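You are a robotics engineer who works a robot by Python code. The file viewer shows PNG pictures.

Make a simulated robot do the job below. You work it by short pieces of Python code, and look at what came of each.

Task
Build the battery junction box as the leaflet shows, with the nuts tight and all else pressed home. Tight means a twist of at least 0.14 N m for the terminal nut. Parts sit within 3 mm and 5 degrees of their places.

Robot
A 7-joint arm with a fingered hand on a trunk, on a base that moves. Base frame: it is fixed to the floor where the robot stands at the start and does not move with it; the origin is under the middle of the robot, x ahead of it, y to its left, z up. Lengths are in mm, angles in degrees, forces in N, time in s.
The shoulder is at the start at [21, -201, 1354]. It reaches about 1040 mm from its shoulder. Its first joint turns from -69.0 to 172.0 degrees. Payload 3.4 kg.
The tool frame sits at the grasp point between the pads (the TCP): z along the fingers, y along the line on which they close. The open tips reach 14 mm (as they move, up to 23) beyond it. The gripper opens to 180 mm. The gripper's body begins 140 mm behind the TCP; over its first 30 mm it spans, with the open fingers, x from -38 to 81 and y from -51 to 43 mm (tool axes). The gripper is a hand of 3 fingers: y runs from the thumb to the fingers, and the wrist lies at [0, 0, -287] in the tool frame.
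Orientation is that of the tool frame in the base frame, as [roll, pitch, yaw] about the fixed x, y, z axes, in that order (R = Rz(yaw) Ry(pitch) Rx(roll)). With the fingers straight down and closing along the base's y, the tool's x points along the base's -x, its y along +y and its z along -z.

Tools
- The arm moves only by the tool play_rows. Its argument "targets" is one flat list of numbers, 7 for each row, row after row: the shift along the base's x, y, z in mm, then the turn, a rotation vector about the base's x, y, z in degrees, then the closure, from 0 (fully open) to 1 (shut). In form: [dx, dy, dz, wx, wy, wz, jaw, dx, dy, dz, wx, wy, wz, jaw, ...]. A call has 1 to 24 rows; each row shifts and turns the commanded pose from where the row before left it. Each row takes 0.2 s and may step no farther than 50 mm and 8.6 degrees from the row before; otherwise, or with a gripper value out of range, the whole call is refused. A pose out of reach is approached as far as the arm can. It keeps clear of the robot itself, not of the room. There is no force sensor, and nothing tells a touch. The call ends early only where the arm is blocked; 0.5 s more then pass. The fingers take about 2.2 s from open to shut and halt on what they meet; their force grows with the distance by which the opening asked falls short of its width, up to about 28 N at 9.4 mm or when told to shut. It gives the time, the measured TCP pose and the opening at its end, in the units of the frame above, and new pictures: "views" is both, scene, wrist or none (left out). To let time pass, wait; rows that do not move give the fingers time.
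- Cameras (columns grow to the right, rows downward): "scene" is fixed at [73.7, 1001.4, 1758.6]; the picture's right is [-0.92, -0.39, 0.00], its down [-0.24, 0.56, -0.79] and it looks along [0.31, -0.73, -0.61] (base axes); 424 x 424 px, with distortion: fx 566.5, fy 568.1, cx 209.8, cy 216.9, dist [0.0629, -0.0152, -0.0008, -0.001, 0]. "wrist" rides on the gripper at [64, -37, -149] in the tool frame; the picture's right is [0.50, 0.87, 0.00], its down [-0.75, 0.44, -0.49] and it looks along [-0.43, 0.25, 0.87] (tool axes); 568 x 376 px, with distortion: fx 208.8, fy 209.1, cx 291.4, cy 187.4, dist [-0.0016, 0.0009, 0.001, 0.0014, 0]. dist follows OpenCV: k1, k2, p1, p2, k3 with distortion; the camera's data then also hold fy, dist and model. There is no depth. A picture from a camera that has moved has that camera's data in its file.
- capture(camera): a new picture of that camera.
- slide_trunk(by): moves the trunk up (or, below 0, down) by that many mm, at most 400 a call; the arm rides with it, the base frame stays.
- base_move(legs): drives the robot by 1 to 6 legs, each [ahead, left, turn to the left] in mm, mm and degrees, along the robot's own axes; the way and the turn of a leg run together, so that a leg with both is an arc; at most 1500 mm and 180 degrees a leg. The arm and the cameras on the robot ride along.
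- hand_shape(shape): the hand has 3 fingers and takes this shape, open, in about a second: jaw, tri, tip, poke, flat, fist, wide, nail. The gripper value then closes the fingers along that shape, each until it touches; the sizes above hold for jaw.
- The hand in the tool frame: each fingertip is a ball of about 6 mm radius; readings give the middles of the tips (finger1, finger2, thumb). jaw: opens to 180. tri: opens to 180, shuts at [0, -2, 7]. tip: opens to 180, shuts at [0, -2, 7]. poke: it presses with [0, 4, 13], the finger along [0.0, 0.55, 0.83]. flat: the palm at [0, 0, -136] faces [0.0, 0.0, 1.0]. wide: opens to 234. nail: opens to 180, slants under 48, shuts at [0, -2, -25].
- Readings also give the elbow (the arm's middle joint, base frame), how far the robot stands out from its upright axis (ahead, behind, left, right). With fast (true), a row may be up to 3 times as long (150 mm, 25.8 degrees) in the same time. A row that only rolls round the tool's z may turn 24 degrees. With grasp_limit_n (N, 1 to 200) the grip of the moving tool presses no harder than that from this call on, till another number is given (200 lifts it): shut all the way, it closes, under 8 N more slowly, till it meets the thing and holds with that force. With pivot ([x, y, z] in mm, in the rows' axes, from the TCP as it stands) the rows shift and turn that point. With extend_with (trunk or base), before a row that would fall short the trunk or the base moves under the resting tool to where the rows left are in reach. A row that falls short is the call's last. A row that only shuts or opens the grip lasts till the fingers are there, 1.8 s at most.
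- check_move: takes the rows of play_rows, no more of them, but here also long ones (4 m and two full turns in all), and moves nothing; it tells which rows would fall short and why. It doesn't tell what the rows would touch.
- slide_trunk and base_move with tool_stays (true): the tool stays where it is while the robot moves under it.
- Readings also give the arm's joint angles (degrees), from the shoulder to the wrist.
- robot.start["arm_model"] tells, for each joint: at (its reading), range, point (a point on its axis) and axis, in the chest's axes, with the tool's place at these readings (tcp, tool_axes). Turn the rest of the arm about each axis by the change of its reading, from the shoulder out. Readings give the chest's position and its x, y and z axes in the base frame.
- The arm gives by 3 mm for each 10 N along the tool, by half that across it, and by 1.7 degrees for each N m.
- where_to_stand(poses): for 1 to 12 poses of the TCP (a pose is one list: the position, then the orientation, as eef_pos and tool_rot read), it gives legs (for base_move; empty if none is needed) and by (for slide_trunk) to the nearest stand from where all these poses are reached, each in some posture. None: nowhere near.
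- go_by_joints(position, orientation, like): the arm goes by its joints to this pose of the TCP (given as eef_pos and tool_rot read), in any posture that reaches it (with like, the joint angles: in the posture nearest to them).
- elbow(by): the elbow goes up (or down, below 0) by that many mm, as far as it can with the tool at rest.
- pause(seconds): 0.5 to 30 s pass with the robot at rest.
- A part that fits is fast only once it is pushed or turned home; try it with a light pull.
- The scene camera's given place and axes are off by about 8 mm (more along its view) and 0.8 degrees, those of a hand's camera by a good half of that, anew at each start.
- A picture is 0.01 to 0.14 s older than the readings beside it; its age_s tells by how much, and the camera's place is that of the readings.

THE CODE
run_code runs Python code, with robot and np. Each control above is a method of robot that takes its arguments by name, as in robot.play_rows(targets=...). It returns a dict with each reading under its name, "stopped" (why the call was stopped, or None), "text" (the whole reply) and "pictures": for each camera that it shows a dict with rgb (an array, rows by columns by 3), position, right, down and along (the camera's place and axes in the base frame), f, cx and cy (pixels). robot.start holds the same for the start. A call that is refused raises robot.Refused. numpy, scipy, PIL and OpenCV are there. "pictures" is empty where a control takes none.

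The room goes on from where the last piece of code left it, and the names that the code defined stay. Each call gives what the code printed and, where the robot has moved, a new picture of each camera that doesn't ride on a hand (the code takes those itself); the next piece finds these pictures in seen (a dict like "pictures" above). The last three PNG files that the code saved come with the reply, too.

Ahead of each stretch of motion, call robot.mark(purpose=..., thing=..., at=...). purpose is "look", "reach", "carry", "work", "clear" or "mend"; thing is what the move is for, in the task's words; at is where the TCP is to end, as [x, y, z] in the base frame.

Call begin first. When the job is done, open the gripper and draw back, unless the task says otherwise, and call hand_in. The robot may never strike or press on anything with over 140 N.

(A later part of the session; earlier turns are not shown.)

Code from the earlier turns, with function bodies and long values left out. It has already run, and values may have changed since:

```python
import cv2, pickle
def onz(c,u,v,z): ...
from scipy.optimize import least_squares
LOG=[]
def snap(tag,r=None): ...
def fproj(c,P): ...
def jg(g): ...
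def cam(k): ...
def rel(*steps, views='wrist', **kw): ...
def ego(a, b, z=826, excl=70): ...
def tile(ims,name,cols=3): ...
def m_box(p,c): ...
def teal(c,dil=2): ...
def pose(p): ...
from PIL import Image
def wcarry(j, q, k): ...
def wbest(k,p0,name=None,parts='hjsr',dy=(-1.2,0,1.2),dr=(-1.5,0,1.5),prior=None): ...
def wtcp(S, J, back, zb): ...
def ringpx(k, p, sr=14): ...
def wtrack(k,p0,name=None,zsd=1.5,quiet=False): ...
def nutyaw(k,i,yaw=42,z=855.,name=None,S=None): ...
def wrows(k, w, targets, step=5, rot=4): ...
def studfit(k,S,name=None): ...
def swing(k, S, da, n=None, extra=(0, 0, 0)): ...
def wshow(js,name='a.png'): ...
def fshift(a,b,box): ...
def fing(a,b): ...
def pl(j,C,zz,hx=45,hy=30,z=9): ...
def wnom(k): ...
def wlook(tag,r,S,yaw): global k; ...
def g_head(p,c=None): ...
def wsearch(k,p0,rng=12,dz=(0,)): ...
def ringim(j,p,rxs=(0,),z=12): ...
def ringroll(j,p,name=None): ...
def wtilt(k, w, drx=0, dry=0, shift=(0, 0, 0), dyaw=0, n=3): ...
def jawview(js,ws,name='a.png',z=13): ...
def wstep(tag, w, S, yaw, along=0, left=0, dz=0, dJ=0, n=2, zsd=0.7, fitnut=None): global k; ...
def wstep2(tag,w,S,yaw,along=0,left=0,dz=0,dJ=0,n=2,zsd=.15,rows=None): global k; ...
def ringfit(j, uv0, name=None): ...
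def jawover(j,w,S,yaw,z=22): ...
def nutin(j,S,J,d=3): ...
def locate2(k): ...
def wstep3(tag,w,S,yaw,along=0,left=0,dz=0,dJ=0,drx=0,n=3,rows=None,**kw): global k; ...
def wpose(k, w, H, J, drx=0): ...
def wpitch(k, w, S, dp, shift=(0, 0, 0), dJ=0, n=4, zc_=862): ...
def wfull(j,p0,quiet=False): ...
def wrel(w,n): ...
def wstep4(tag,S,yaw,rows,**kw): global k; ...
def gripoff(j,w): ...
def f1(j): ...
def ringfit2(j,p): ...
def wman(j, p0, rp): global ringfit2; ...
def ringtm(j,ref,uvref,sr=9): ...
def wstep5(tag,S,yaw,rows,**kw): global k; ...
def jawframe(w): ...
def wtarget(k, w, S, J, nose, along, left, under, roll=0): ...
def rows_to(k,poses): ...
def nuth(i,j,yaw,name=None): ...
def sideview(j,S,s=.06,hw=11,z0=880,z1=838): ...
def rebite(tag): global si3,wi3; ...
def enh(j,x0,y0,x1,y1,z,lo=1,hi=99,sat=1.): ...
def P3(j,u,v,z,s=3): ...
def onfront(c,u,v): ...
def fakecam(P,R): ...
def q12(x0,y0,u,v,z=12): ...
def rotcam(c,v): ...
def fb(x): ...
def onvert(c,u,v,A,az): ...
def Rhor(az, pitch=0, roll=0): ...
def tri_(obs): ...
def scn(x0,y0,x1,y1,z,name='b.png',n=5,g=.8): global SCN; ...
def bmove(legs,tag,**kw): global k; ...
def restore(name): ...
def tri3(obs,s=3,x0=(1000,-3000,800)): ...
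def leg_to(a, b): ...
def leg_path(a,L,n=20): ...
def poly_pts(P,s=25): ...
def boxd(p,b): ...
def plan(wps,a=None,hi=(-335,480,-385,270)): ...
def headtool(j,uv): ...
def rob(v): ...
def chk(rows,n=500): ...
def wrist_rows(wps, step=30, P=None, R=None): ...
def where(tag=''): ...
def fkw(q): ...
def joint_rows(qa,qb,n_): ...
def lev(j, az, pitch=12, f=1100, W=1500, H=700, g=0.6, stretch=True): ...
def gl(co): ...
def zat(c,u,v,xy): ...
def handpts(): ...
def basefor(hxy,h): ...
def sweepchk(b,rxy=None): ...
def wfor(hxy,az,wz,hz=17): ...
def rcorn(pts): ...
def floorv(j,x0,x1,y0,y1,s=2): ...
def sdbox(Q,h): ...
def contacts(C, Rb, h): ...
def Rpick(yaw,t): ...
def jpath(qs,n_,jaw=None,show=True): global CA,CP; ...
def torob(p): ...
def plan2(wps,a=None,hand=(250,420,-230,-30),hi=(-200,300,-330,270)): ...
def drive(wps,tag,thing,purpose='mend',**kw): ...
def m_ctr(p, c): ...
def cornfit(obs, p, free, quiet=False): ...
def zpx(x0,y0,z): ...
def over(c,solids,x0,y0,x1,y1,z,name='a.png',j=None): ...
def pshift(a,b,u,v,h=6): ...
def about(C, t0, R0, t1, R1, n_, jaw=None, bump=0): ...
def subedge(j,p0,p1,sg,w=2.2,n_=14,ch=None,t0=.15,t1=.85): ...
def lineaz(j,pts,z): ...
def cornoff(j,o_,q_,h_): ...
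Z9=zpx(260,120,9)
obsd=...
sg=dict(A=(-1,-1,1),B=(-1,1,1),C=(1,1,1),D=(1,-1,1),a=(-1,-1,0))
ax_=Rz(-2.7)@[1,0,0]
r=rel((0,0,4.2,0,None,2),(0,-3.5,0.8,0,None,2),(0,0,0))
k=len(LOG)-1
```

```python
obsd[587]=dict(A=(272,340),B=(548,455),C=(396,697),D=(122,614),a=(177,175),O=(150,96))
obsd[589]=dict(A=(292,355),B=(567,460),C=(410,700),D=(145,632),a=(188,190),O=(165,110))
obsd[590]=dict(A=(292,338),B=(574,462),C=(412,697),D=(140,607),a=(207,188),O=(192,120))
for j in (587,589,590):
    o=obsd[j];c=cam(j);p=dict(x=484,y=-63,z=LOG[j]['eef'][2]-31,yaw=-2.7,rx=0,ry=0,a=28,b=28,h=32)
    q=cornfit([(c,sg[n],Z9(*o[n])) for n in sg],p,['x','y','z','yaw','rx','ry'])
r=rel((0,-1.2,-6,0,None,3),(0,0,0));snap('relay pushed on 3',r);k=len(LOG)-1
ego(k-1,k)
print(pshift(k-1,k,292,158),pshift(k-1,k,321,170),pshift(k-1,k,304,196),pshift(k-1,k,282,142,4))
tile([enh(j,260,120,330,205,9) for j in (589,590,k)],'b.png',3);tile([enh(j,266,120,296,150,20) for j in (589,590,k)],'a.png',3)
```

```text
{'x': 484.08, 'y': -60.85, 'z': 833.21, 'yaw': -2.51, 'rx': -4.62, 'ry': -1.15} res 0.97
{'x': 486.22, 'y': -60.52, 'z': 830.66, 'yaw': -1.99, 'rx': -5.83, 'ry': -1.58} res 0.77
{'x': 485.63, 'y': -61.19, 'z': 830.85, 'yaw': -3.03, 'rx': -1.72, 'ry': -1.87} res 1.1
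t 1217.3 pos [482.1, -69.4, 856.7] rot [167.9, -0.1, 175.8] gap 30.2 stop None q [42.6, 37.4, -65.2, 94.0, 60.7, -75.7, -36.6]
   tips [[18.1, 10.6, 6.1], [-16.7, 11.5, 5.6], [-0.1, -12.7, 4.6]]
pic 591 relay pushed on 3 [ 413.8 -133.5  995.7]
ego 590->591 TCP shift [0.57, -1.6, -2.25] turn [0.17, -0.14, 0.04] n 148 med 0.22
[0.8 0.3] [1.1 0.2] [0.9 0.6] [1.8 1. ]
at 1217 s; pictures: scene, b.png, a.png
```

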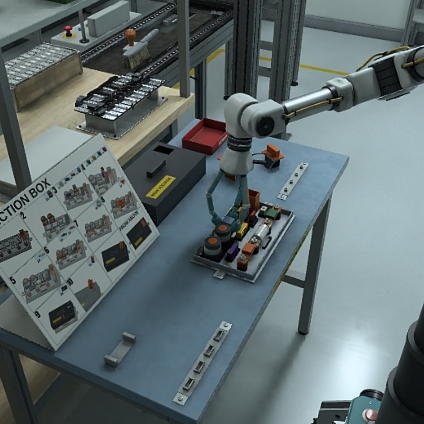

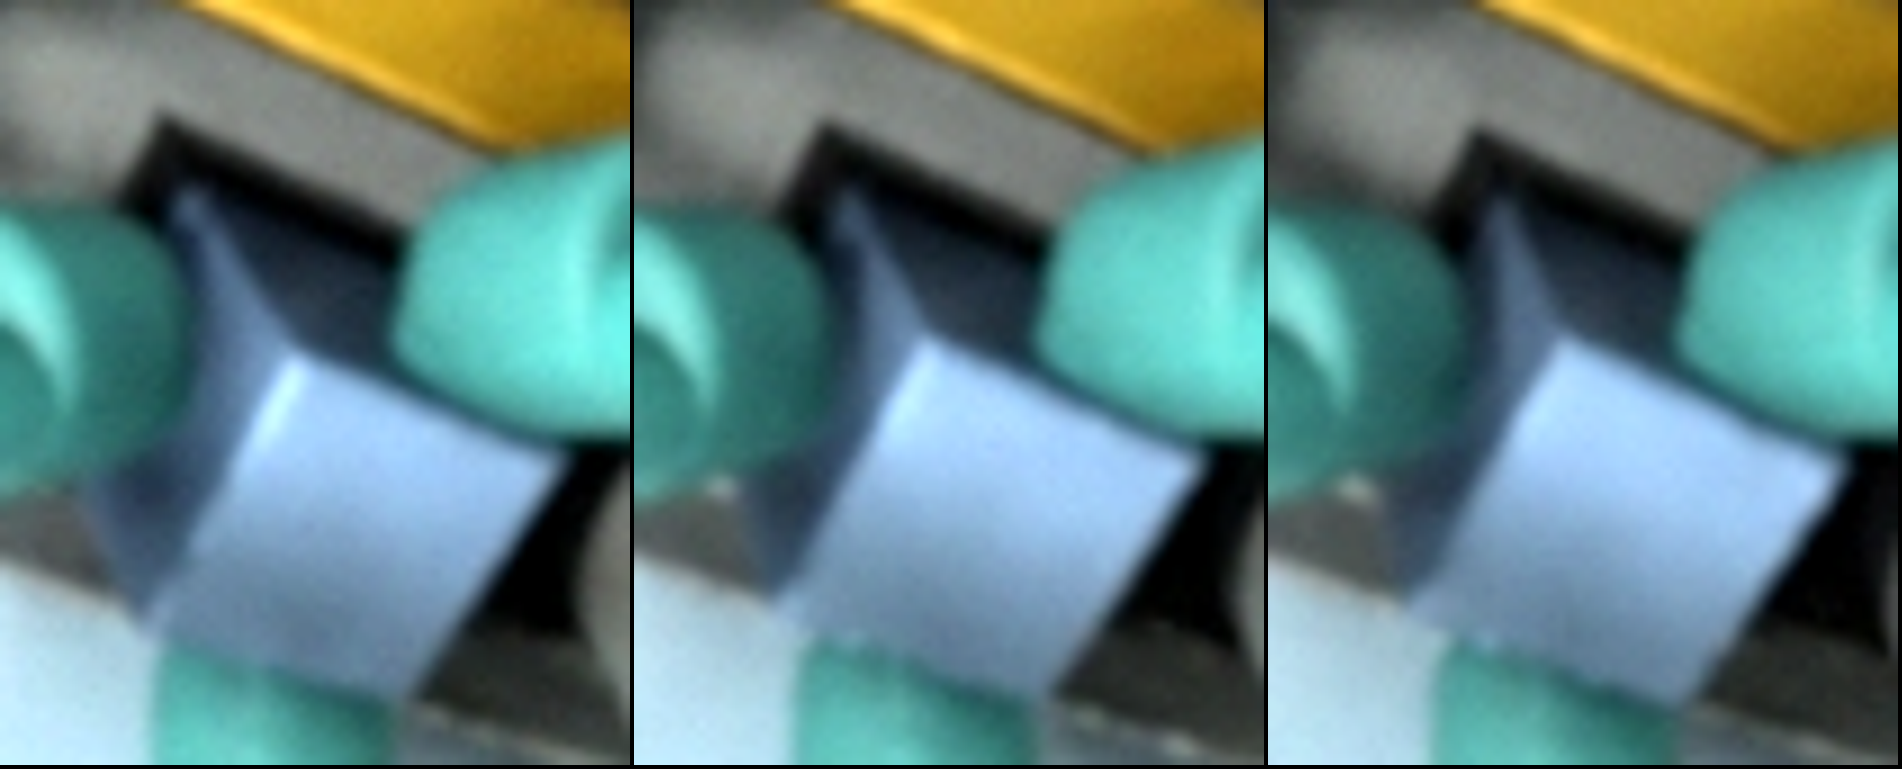

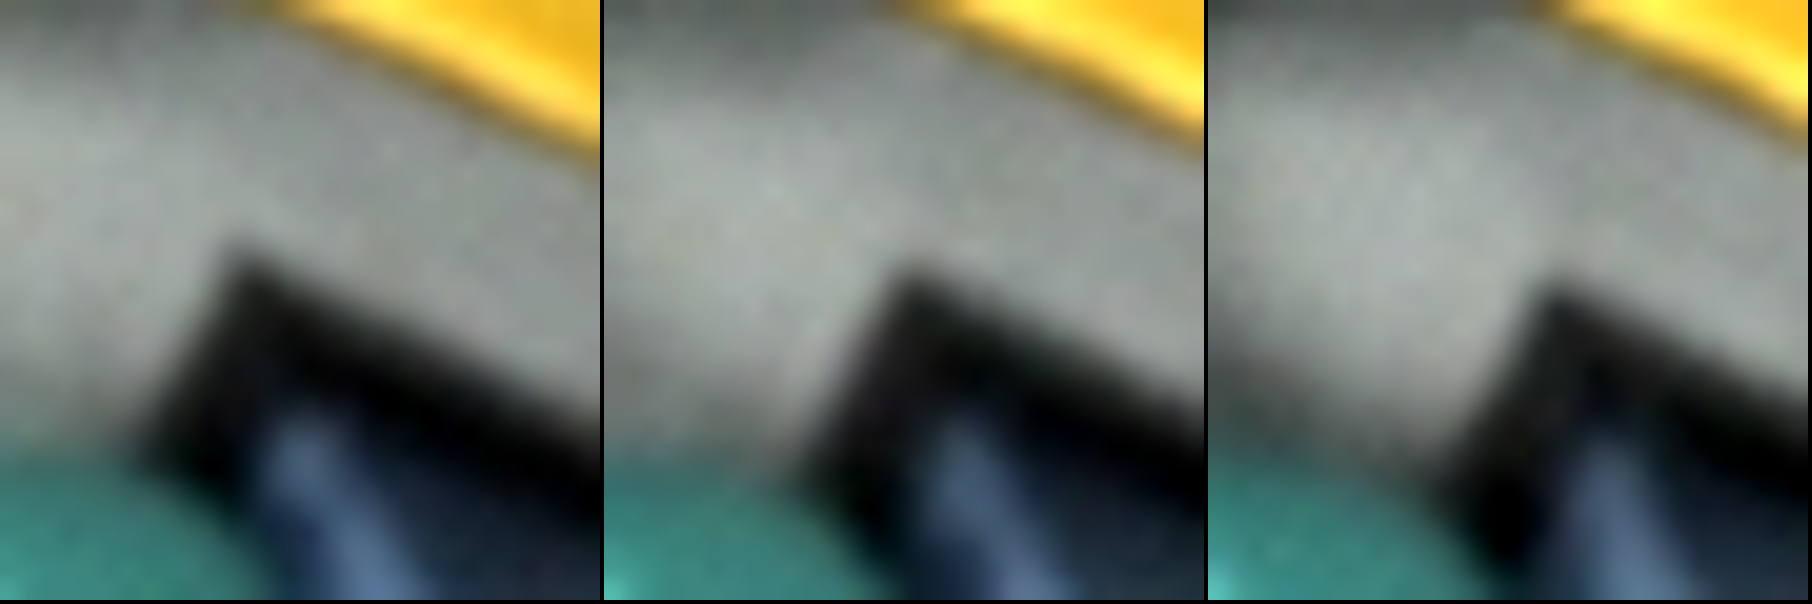

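```python
tile([enh(j,180,90,345,215,6) for j in (550,591)],'b.png',2)
s=robot.capture(camera='scene')['pictures']['scene']
Image.fromarray(s['rgb'][170:270,190:300]).resize((1100,1000),Image.BICUBIC).save('a.png')
obsd[591]=dict(A=(295,338),B=(580,465),C=(418,702),D=(140,607),a=(225,195),O=(208,123))
o=obsd[591];c=cam(591);p=dict(x=484,y=-63,z=826,yaw=-2.7,rx=0,ry=0,a=28,b=28,h=32)
q=cornfit([(c,sg[n],Z9(*o[n])) for n in 'ABCD'],p,['x','y','z','yaw','rx','ry'])
q=cornfit([(c,sg[n],Z9(*o[n])) for n in 'ABCD'],p,['x','y','z','yaw'])
o=obsd[550];c=cam(550)
q=cornfit([(c,sg[n],Z9(*o[n])) for n in 'ABCD'],p,['x','y','z','yaw'])
```

```text
{'x': 483.34, 'y': -60.38, 'z': 829.27, 'yaw': -2.01, 'rx': 3.6, 'ry': 1.3} res 0.24
{'x': 483.46, 'y': -62.91, 'z': 830.23, 'yaw': -2.95} res 0.77
{'x': 484.15, 'y': -62.78, 'z': 826.84, 'yaw': -3.01} res 0.22
at 1217 s; pictures: b.png, a.png
```

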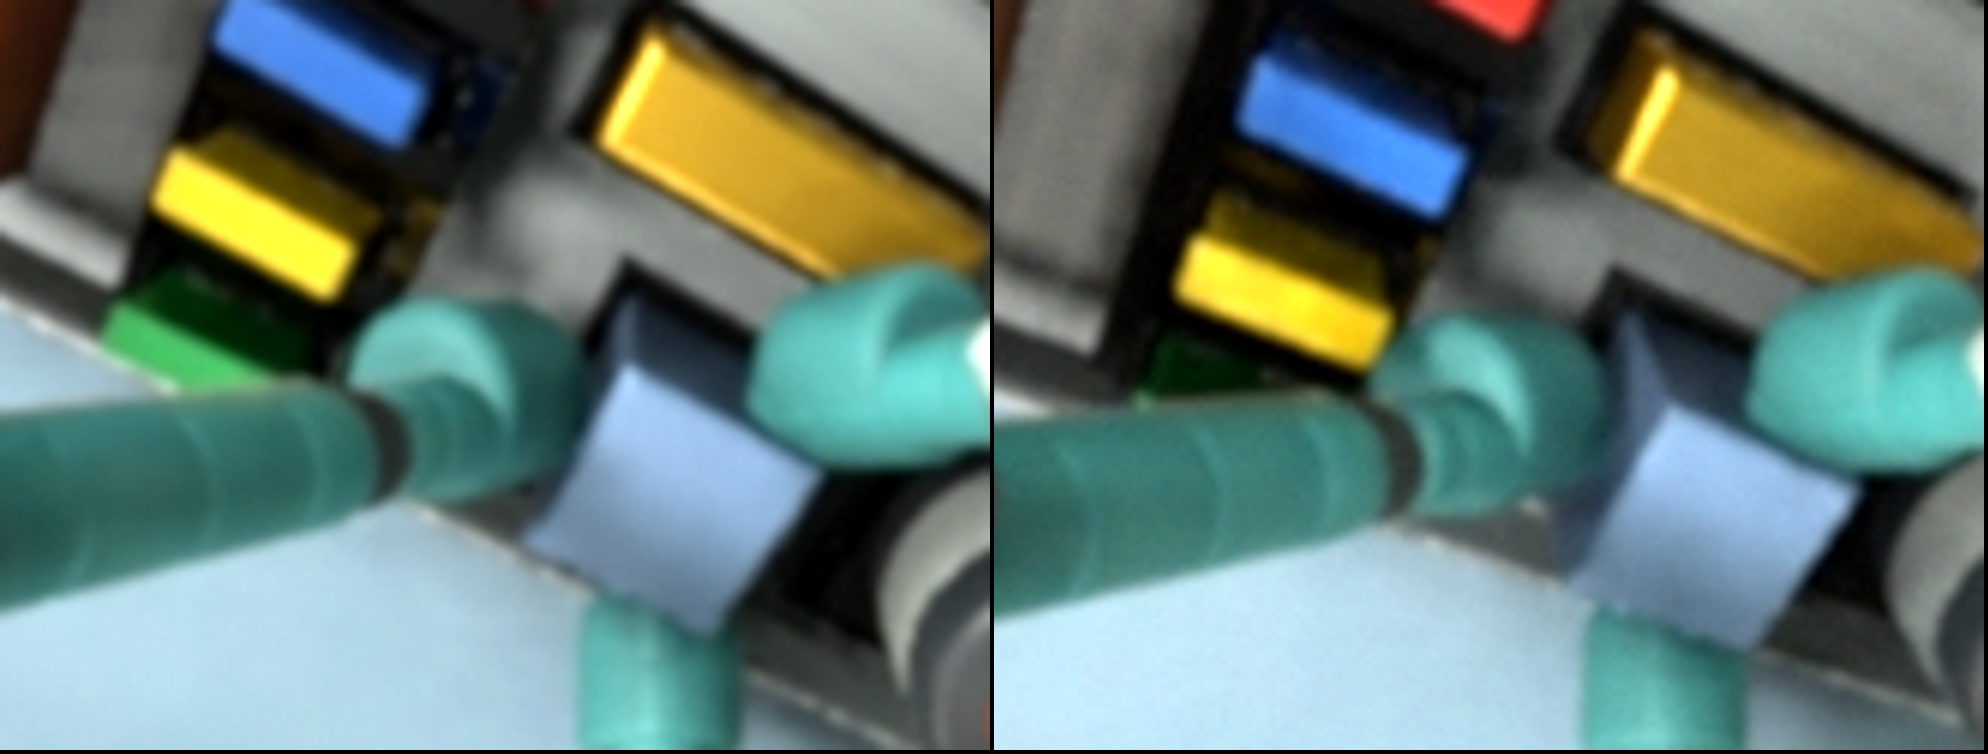

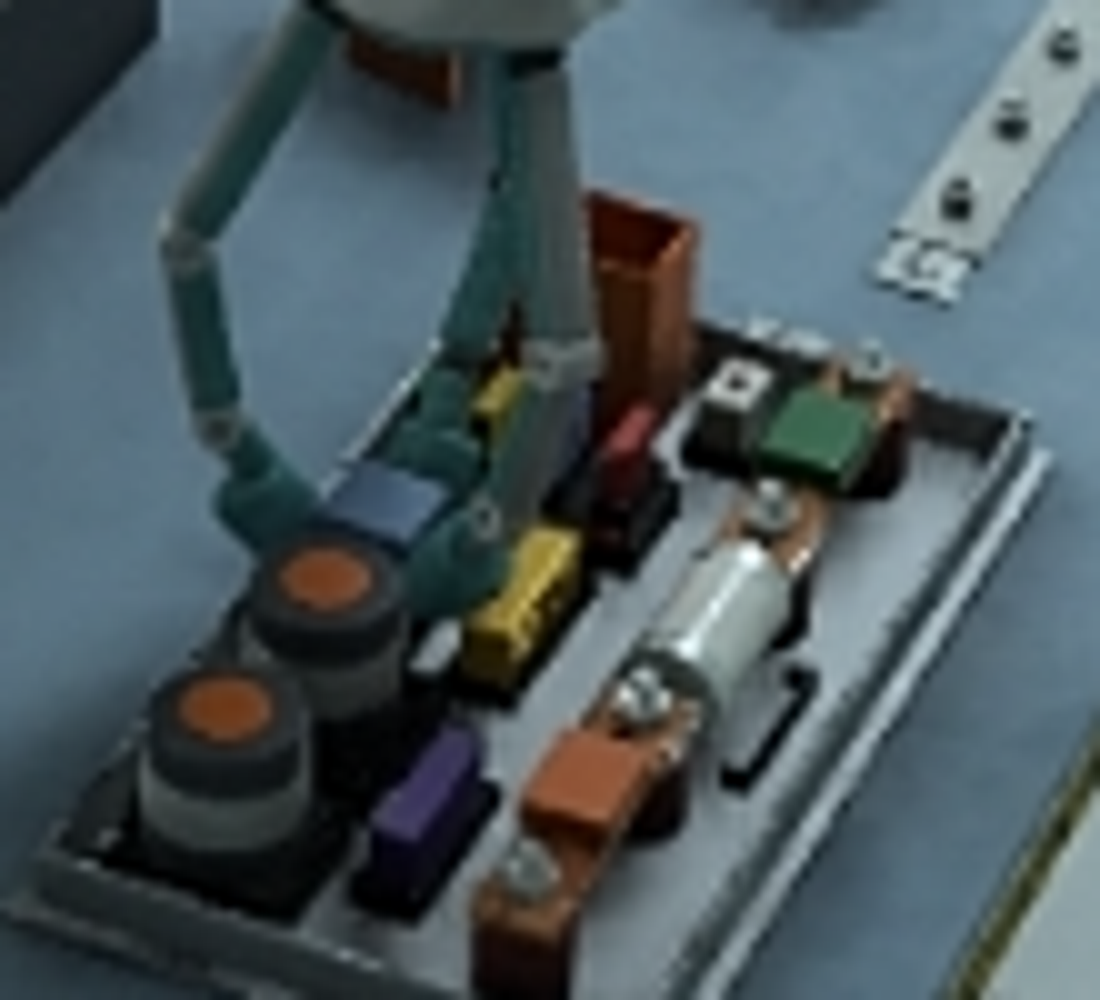

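```python
robot.mark(purpose='work',thing='blue relay',at=[484,-62.5,884])
r=rel((0,1.0,6,0,None,2),(0,1.5,2,-ax_*5,jg(38),2),(0,0,0),(0.8,2.5,14,-ax_*4,None,1),(1.0,2.3,12,-ax_*3.1+np.array([0,0,1.5]),None,1),(0,0,0),grasp_limit_n=15);snap('relay released',r);k=len(LOG)-1
tile([enh(k,200,70,370,215,6)],'b.png',1)
```

```text
t 1219.5 pos [482.3, -64.9, 884.3] rot [-180.0, 0.0, 177.3] gap 38.3 stop None q [47.8, 32.7, -70.2, 95.7, 54.9, -88.3, -29.5]
   tips [[21.6, 13.4, 7.8], [-21.8, 13.5, 6.9], [0.4, -25.2, 6.7]]
pic 592 relay released [ 418.3  -99.6 1033.6]
at 1220 s; pictures: scene, b.png
```

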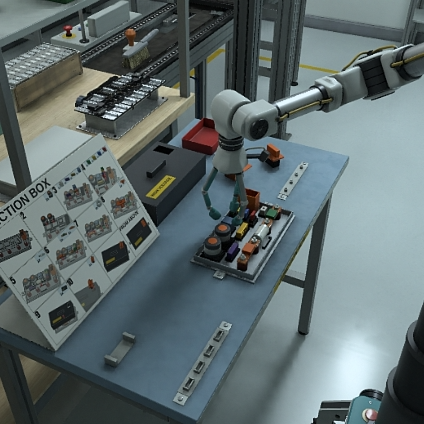

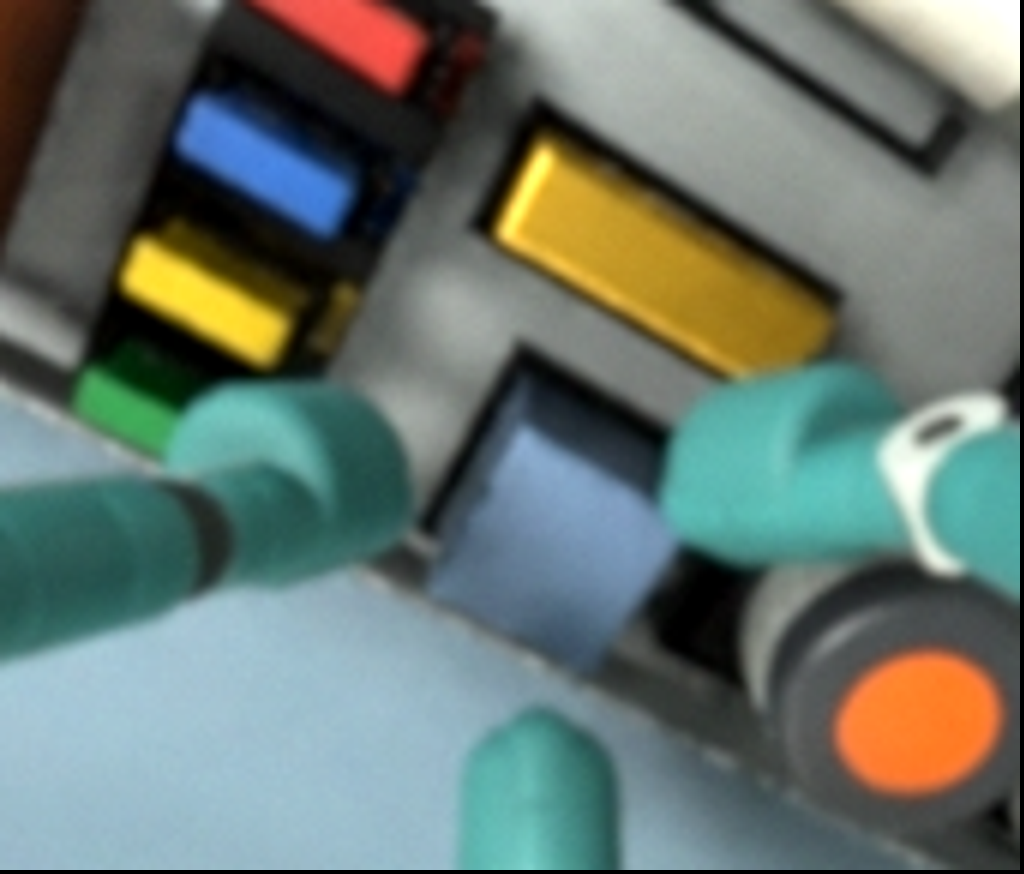

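```python
Z6=zpx(200,70,6)
o=dict(A=(523,424),B=(680,532),C=(587,678),D=(427,590));c=cam(592)
p=dict(x=484,y=-63,z=826,yaw=-2.7,rx=0,ry=0,a=28,b=28,h=32)
q=cornfit([(c,sg[n],Z6(*o[n])) for n in 'ABCD'],p,['x','y','z','yaw'])
q=cornfit([(c,sg[n],Z6(*o[n])) for n in 'ABCD'],dict(p,x=484.4,y=-62.2),['z','yaw'])
print(onz(c,*Z6(522,345),825.3))
r=rel((1.5,2.0,-3,0,1.0,3),(0,0,0),(0,0,0));snap('over relay top',r);k=len(LOG)-1
tile([enh(k,200,70,370,215,6)],'b.png',1)
```

```text
{'x': 486.35, 'y': -62.9, 'z': 826.85, 'yaw': -4.28} res 1.19
{'z': 829.85, 'yaw': -4.16} res 3.41
[468.3 -77.7 825.3]
t 1221.1 pos [485.4, -62.5, 882.3] rot [-180.0, 0.0, 177.3] gap 0.0 stop None q [47.9, 32.1, -70.3, 94.9, 54.7, -88.1, -29.6]
   tips [[5.1, 2.1, 7.7], [-4.8, 2.5, 7.9], [0.0, -6.0, 8.3]]
pic 593 over relay top [ 418.2  -96.2 1031.9]
at 1221 s; pictures: scene, b.png
```

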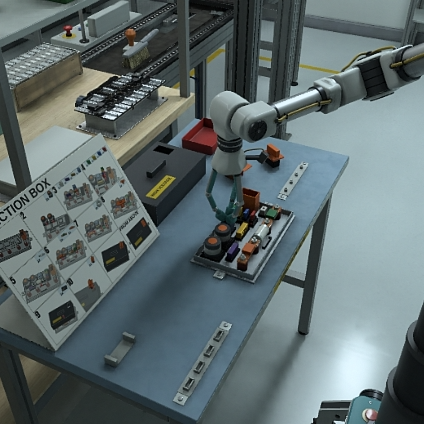

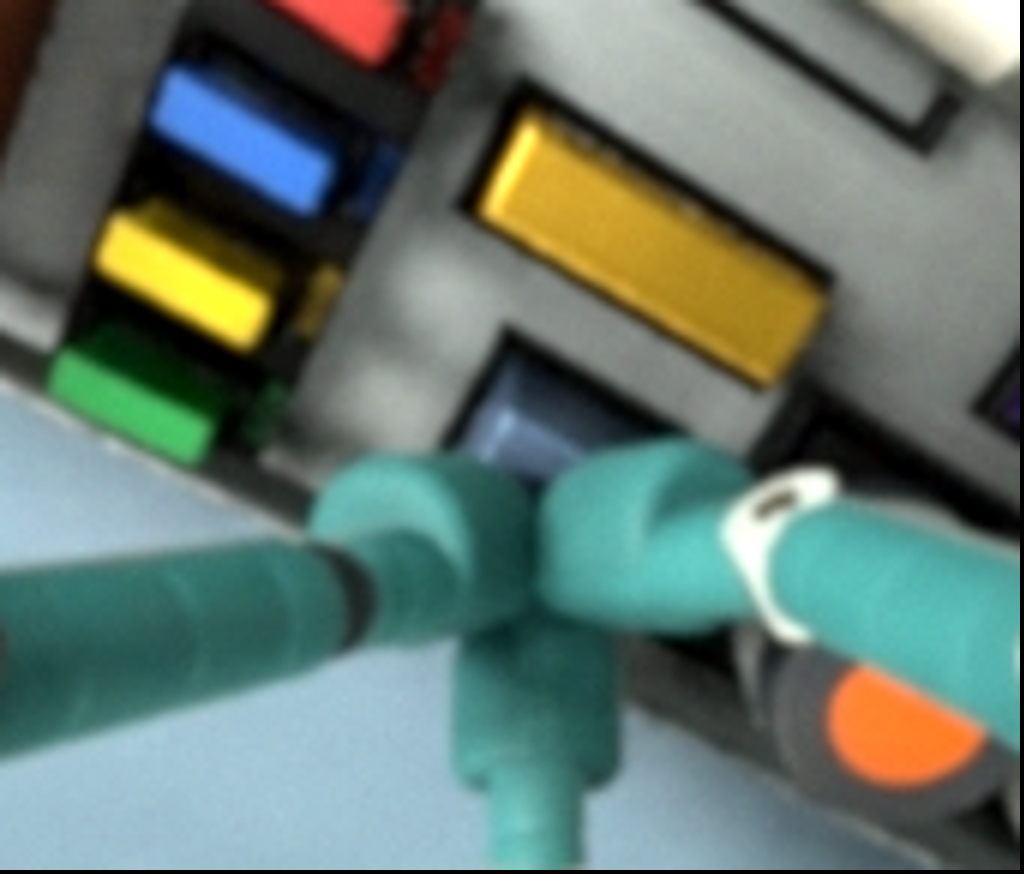

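```python
robot.mark(purpose='work',thing='blue relay',at=[484.5,-62.5,871])
r=rel((-0.3,0,-9,0,None,2),(0,0,0));snap('relay top press a',r);ego(-2,-1)
r=rel((0,0,-6,0,None,2),(0,0,0));snap('relay top press b',r);ego(-2,-1)
r=rel((0,0,-5.5,0,None,2),(0,0,0));snap('relay top press c',r);ego(-2,-1);k=len(LOG)-1
tile([enh(j,260,110,320,165,10) for j in (k-3,k-2,k-1,k)],'b.png',2)
```

```text
t 1222.1 pos [487.4, -61.5, 876.7] rot [180.0, 0.2, 177.2] gap 0.0 stop None q [47.7, 31.7, -70.5, 94.0, 54.3, -87.4, -29.9]
   tips [[3.1, 2.4, 7.1], [-3.4, 1.7, 7.3], [-0.1, -4.8, 6.0]]
pic 594 relay top press a [ 421.5  -96.4 1026.4]
ego 593->594 TCP shift [2.19, 1.32, -5.66] turn [-0.06, -0.13, -0.04] n 138 med 0.17
t 1222.8 pos [487.7, -62.2, 874.3] rot [179.9, 0.3, 177.2] gap 0.0 stop None q [47.5, 31.5, -70.5, 93.4, 54.1, -87.0, -30.2]
   tips [[4.3, 2.2, 7.1], [-4.1, 1.2, 7.2], [-0.1, -4.8, 6.0]]
pic 595 relay top press b [ 419.9  -96.1 1024.2]
ego 594->595 TCP shift [-0.05, -0.39, -3.15] turn [0.02, -0.09, 0.01] n 148 med 0.12
t 1223.5 pos [487.1, -61.8, 874.3] rot [-180.0, 0.4, 177.3] gap 0.0 stop None q [47.5, 31.3, -70.5, 92.9, 54.0, -86.7, -30.5]
   tips [[4.1, 0.7, 6.2], [-4.1, 0.8, 5.9], [-0.1, -4.8, 6.0]]
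pic 596 relay top press c [ 420.5  -96.7 1022.5]
ego 595->596 TCP shift [-0.43, 0.68, -0.56] turn [0.1, -0.26, 0.04] n 148 med 0.10
at 1224 s; pictures: scene, b.png
```

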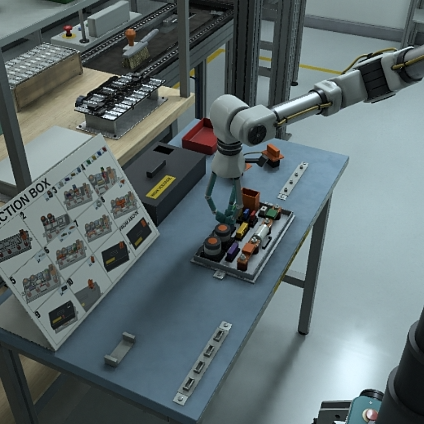

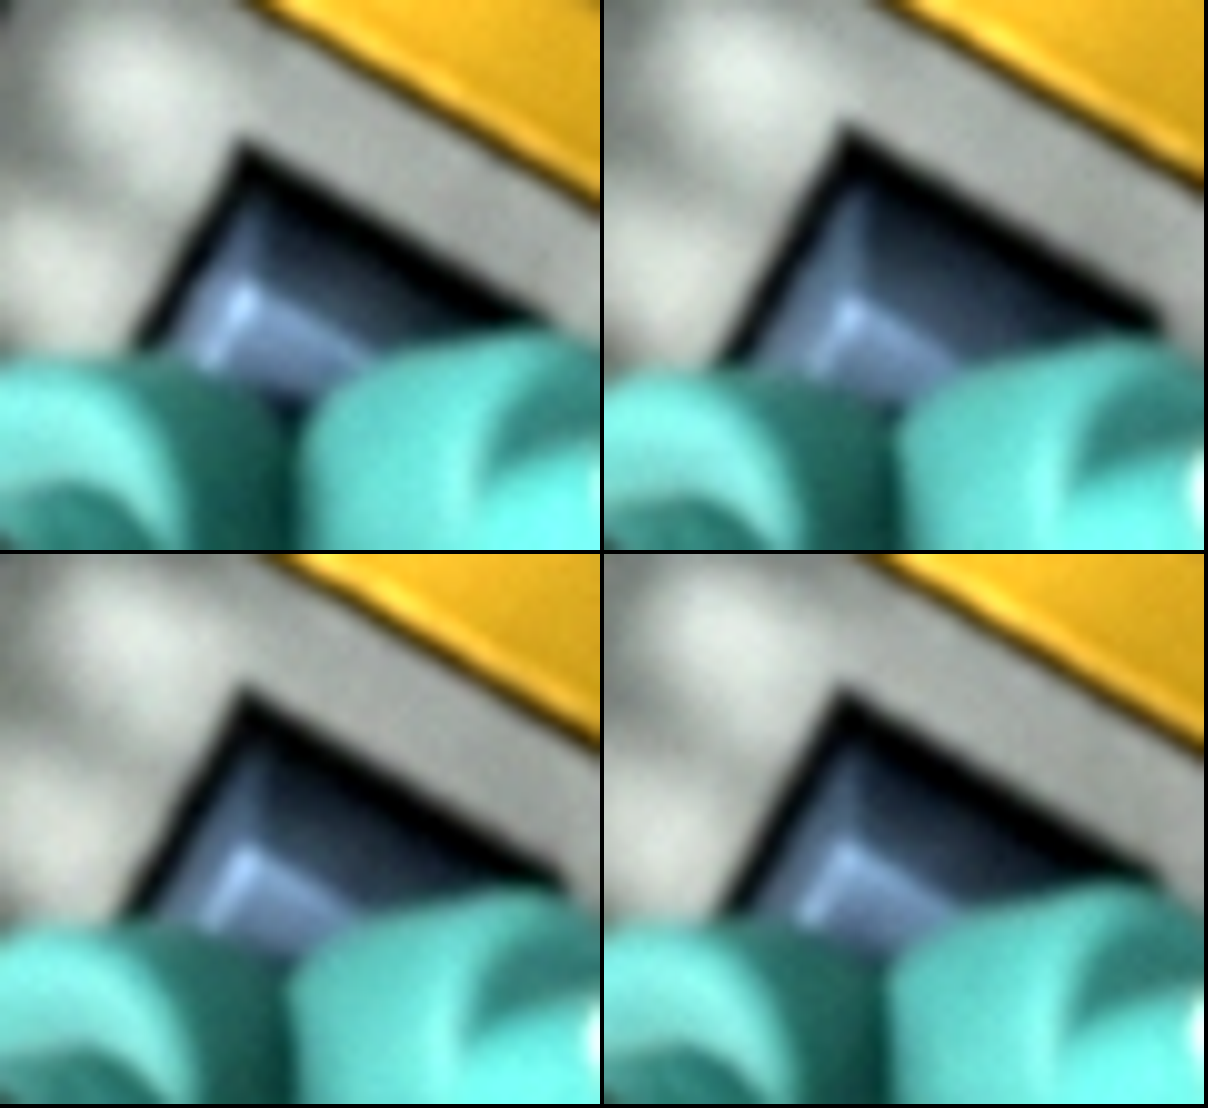

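```python
robot.mark(purpose='work',thing='blue relay',at=[484,-63.5,883])
r=rel((0,0,16,0,None,2),(-0.5,-1.0,6,0,jg(40),2),(0,0,0),(0,0,0));snap('relay after top press',r);k=len(LOG)-1
ego(592,k)
tile([enh(j,255,115,325,195,12) for j in (592,k)],'b.png',2)
```

```text
t 1224.9 pos [484.6, -63.8, 882.5] rot [-179.9, 0.1, 177.3] gap 41.0 stop None q [47.8, 32.2, -70.1, 95.1, 54.7, -88.3, -29.7]
   tips [[22.8, 12.8, 6.5], [-22.9, 12.6, 6.5], [-0.6, -26.5, 7.1]]
pic 597 relay after top press [ 419.6  -97.3 1032.2]
ego 592->597 TCP shift [1.85, 2.53, -1.25] turn [-0.04, -0.14, -0.04] n 130 med 0.19
at 1225 s; pictures: scene, b.png
```

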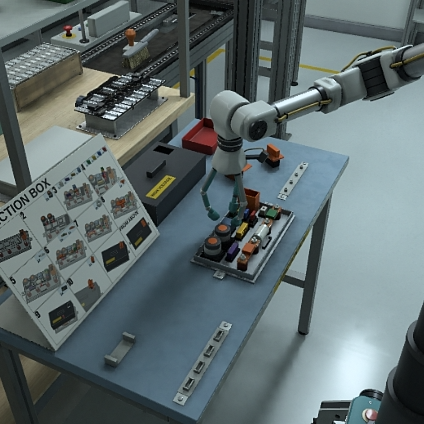

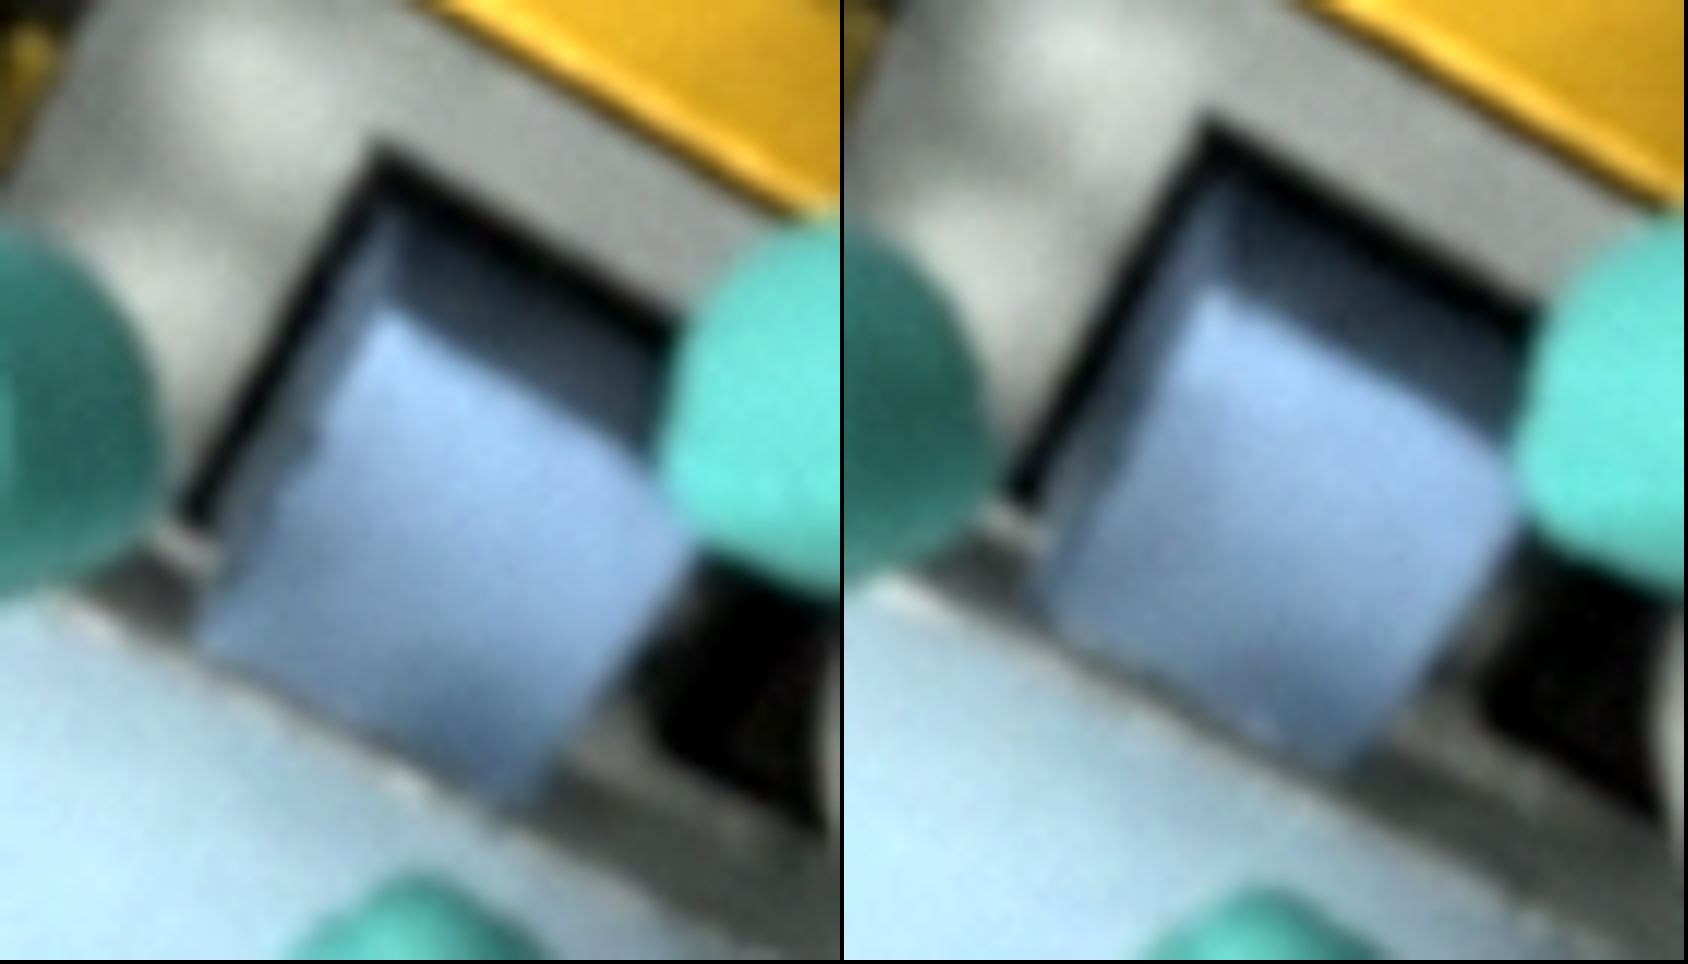

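```python
from scipy.ndimage import map_coordinates
def topfit(j,p,free=('x','y','z','yaw'),it=3,show=None):
    c=cam(j);im=cv2.GaussianBlur(c['rgb'].astype('f4'),(0,0),.5);tm=teal(LOG[j],3)
    for _ in range(it):
        R_,O_=pose(p);C_=np.array([O_+R_@[s[0]*p['a']/2,s[1]*p['b']/2,p['h']] for s in ((-1,-1),(-1,1),(1,1),(1,-1))]);uv=fproj(c,C_);E=[]
        for e in range(4):
            a,b=uv[e],uv[(e+1)%4];d=(b-a)/np.linalg.norm(b-a);n=np.array([-d[1],d[0]])
            for t in np.linspace(.15,.85,12):
                m=a+(b-a)*t;s=np.arange(-2.2,2.21,.1);P_=m+s[:,None]*n
                if map_coordinates(tm.astype('f4'),P_.T[::-1],order=1).max()>.2: continue
                v=np.stack([map_coordinates(im[...,ch],P_.T[::-1],order=3) for ch in range(3)],1);g=np.linalg.norm(np.gradient(v,axis=0),axis=1);i=g.argmax()
                if 3<i<len(s)-4 and g[i]>.6:
                    w=np.clip(g-.6*g[i],0,None)*(abs(s-s[i])<1.1);E.append((e,m+n*(w@s/w.sum())))
        def f(x):
            q={**p,**dict(zip(free,x))};R_,O_=pose(q);u=fproj(c,np.array([O_+R_@[s[0]*p['a']/2,s[1]*p['b']/2,p['h']] for s in ((-1,-1),(-1,1),(1,1),(1,-1))]))
            o=[]
            for e,m in E:
                d=u[(e+1)%4]-u[e];d/=np.linalg.norm(d);o.append((m-u[e])@[-d[1],d[0]])
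            return np.array(o)
        r_=least_squares(f,[p[n] for n in free],loss='cauchy',f_scale=.2);p={**p,**dict(zip(free,map(float,r_.x)))}
    print(j,{n:round(p[n],2) for n in free},[sum(e==i for e,_ in E) for i in range(4)],'med',np.median(abs(r_.fun)).round(2));return p
p0_=dict(x=485,y=-62.5,z=827,yaw=-2.7,rx=0,ry=0,a=28,b=28,h=32)
pf={j:topfit(j,p0_) for j in (550,555,557,592,597)}
tile([over(cam(j),[(m_box(pf[j],None),'red')],255,115,335,205,7,None) for j in pf],'a.png',3)
```

```text
550 {'x': 485.26, 'y': -61.57, 'z': 823.8, 'yaw': -2.61} [5, 11, 0, 2] med 0.07
555 {'x': 483.02, 'y': -63.54, 'z': 833.51, 'yaw': -2.02} [5, 10, 3, 1] med 0.06
557 {'x': 483.05, 'y': -64.1, 'z': 831.87, 'yaw': -1.16} [5, 11, 3, 1] med 0.11
592 {'x': 485.35, 'y': -62.64, 'z': 827.06, 'yaw': -3.01} [8, 9, 0, 11] med 0.16
597 {'x': 485.93, 'y': -61.6, 'z': 822.05, 'yaw': -1.63} [9, 9, 0, 11] med 0.16
at 1225 s; pictures: a.png
```

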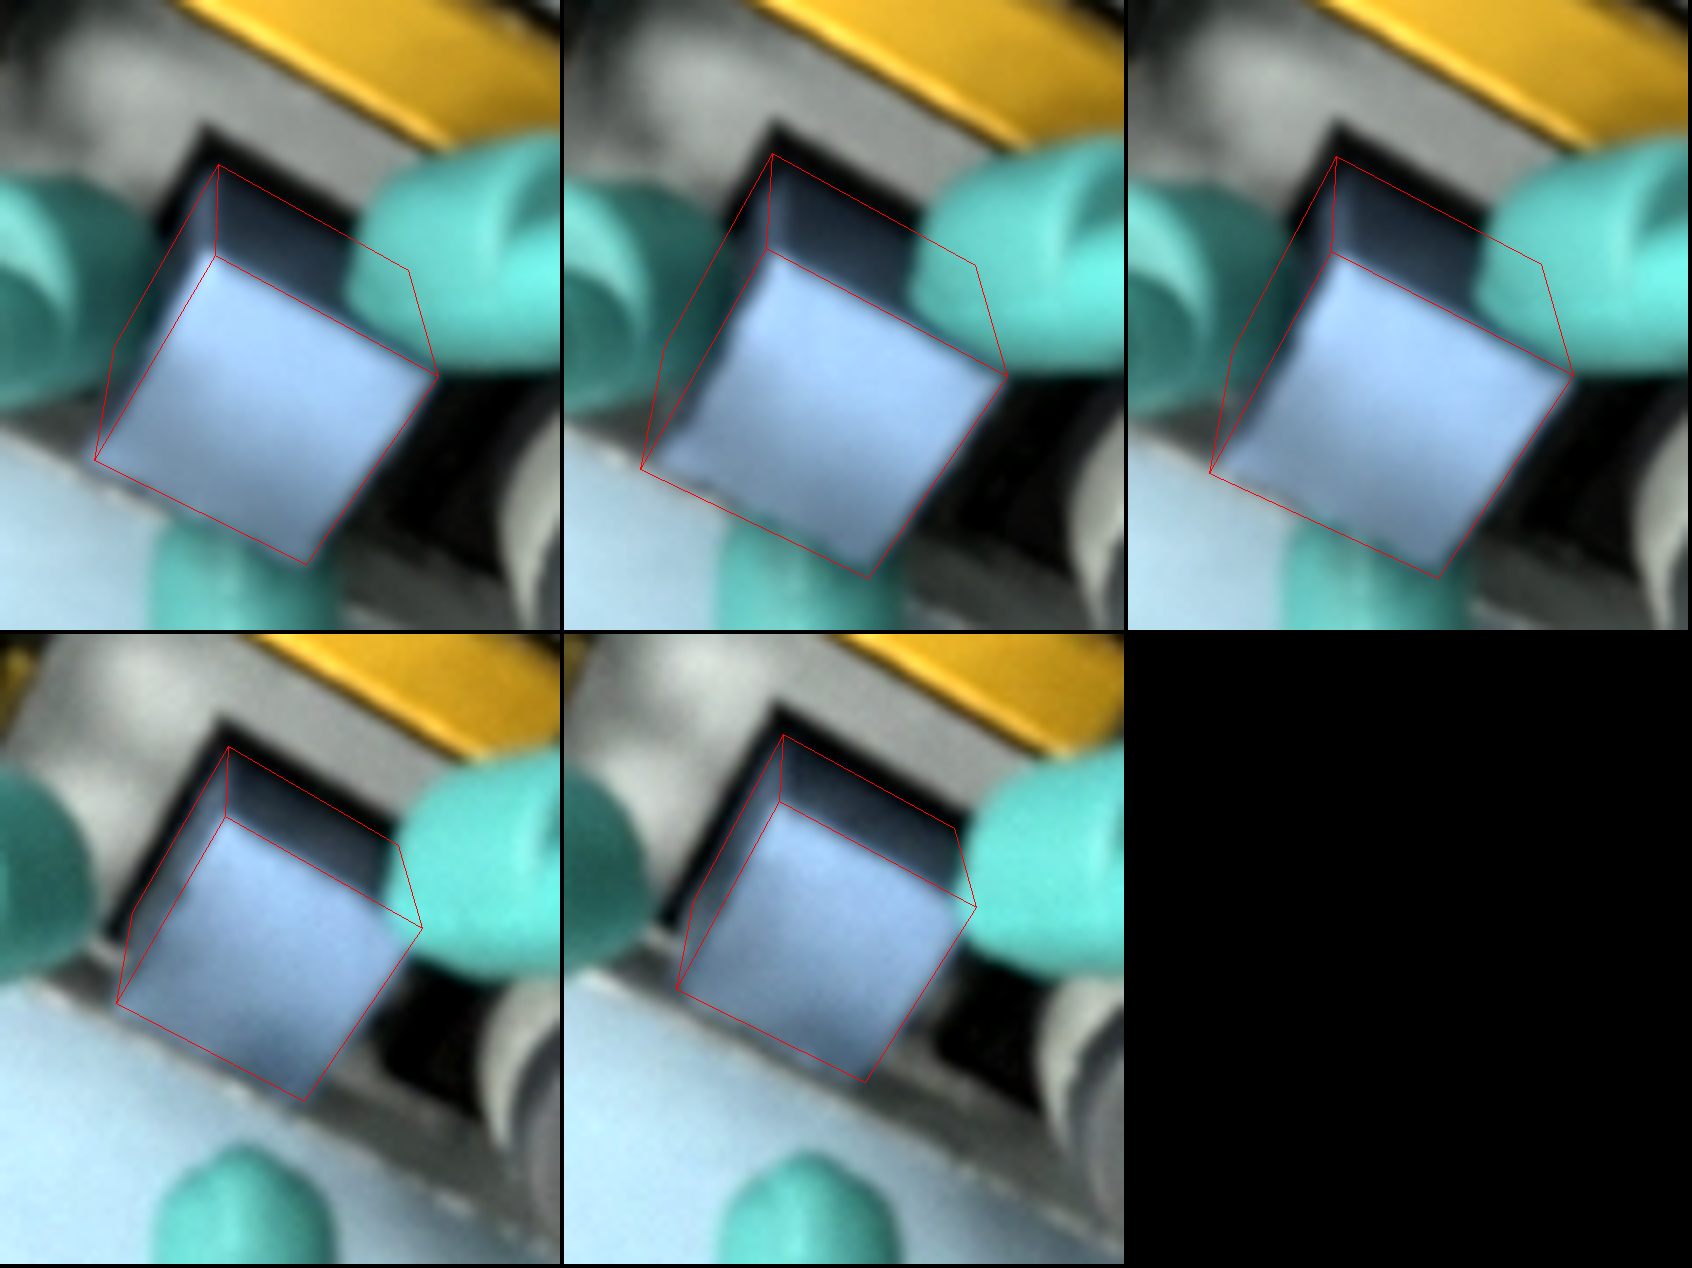

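```python
robot.mark(purpose='work',thing='blue relay',at=[484.3,-65,859])
r=rel((-0.8,-1.2,-22.5,0,jg(37),3),(0,0,0),(0,0,0,0,jg(21),1),(0,0,0),(0,0,0),(0,0,0),grasp_limit_n=8);snap('relay regripped',r);k=len(LOG)-1
tile([enh(j,255,115,335,205,8) for j in (550,k)],'b.png',2)
```

```text
t 1227.5 pos [484.6, -65.5, 859.2] rot [-179.9, 0.1, 177.3] gap 28.2 stop None q [46.4, 31.6, -70.8, 92.7, 53.4, -85.9, -30.6]
   tips [[17.6, 8.7, 6.9], [-18.1, 10.4, 6.8], [-0.6, -16.0, 5.4]]
pic 598 relay regripped [ 417.7  -98.9 1009.5]
at 1228 s; pictures: scene, b.png
```

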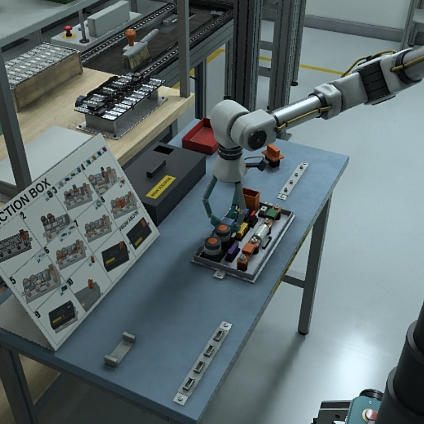

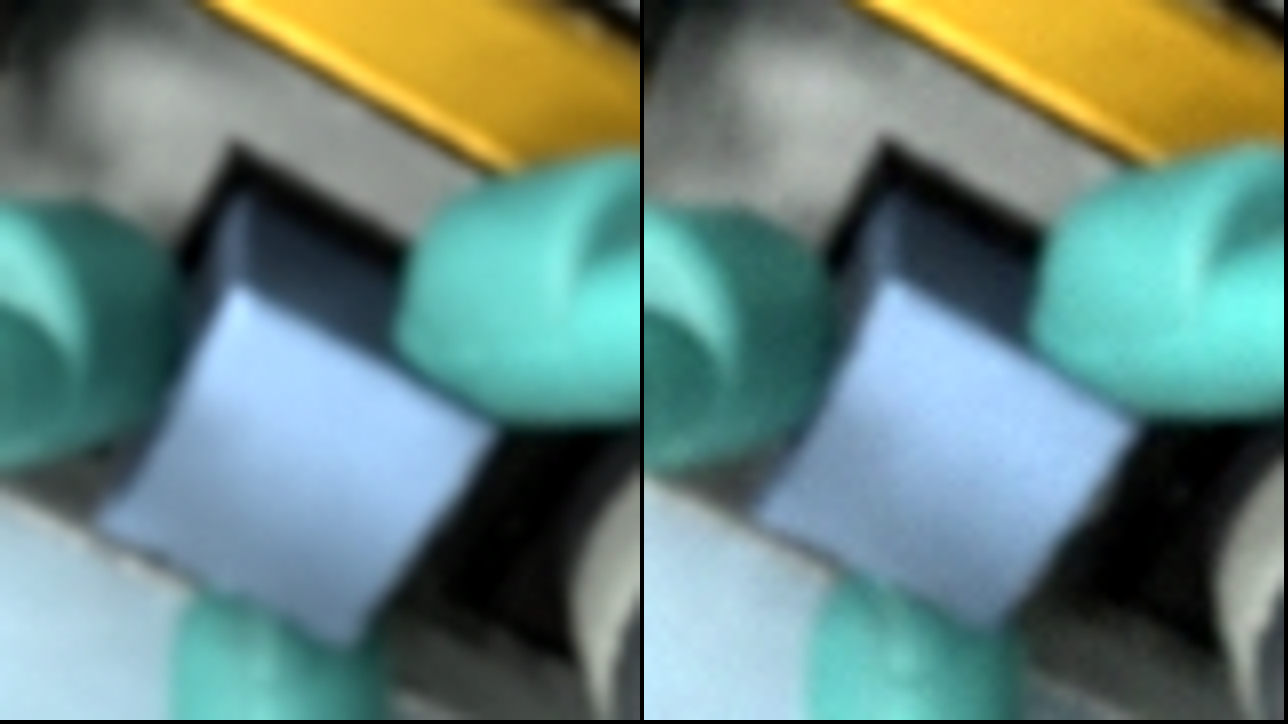

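```python
r=rel((0,0,3.2,0,None,2),(0,0,0));snap('relay pull 4',r);k=len(LOG)-1
ego(k-1,k)
print(pshift(k-1,k,286,150),pshift(k-1,k,316,168),pshift(k-1,k,299,193),pshift(k-1,k,285,134,4))
tile([enh(j,255,115,335,205,8) for j in (k-1,k)],'b.png',2)
```

```text
t 1228.2 pos [483.8, -64.3, 860.6] rot [-179.9, -0.2, 177.3] gap 28.1 stop None q [46.5, 31.6, -70.8, 92.8, 53.5, -86.1, -30.5]
   tips [[17.6, 8.7, 6.9], [-18.1, 10.4, 6.8], [-0.6, -16.0, 5.4]]
pic 599 relay pull 4 [ 418.9  -99.  1010.7]
ego 598->599 TCP shift [0.11, -0.05, 0.97] turn [-0.07, 0.1, -0.01] n 130 med 0.09
[-0.1 -0.7] [ 0.1 -0.1] [ 0.4 -0.9] [ 0.2 -0.1]
at 1228 s; pictures: scene, b.png
```

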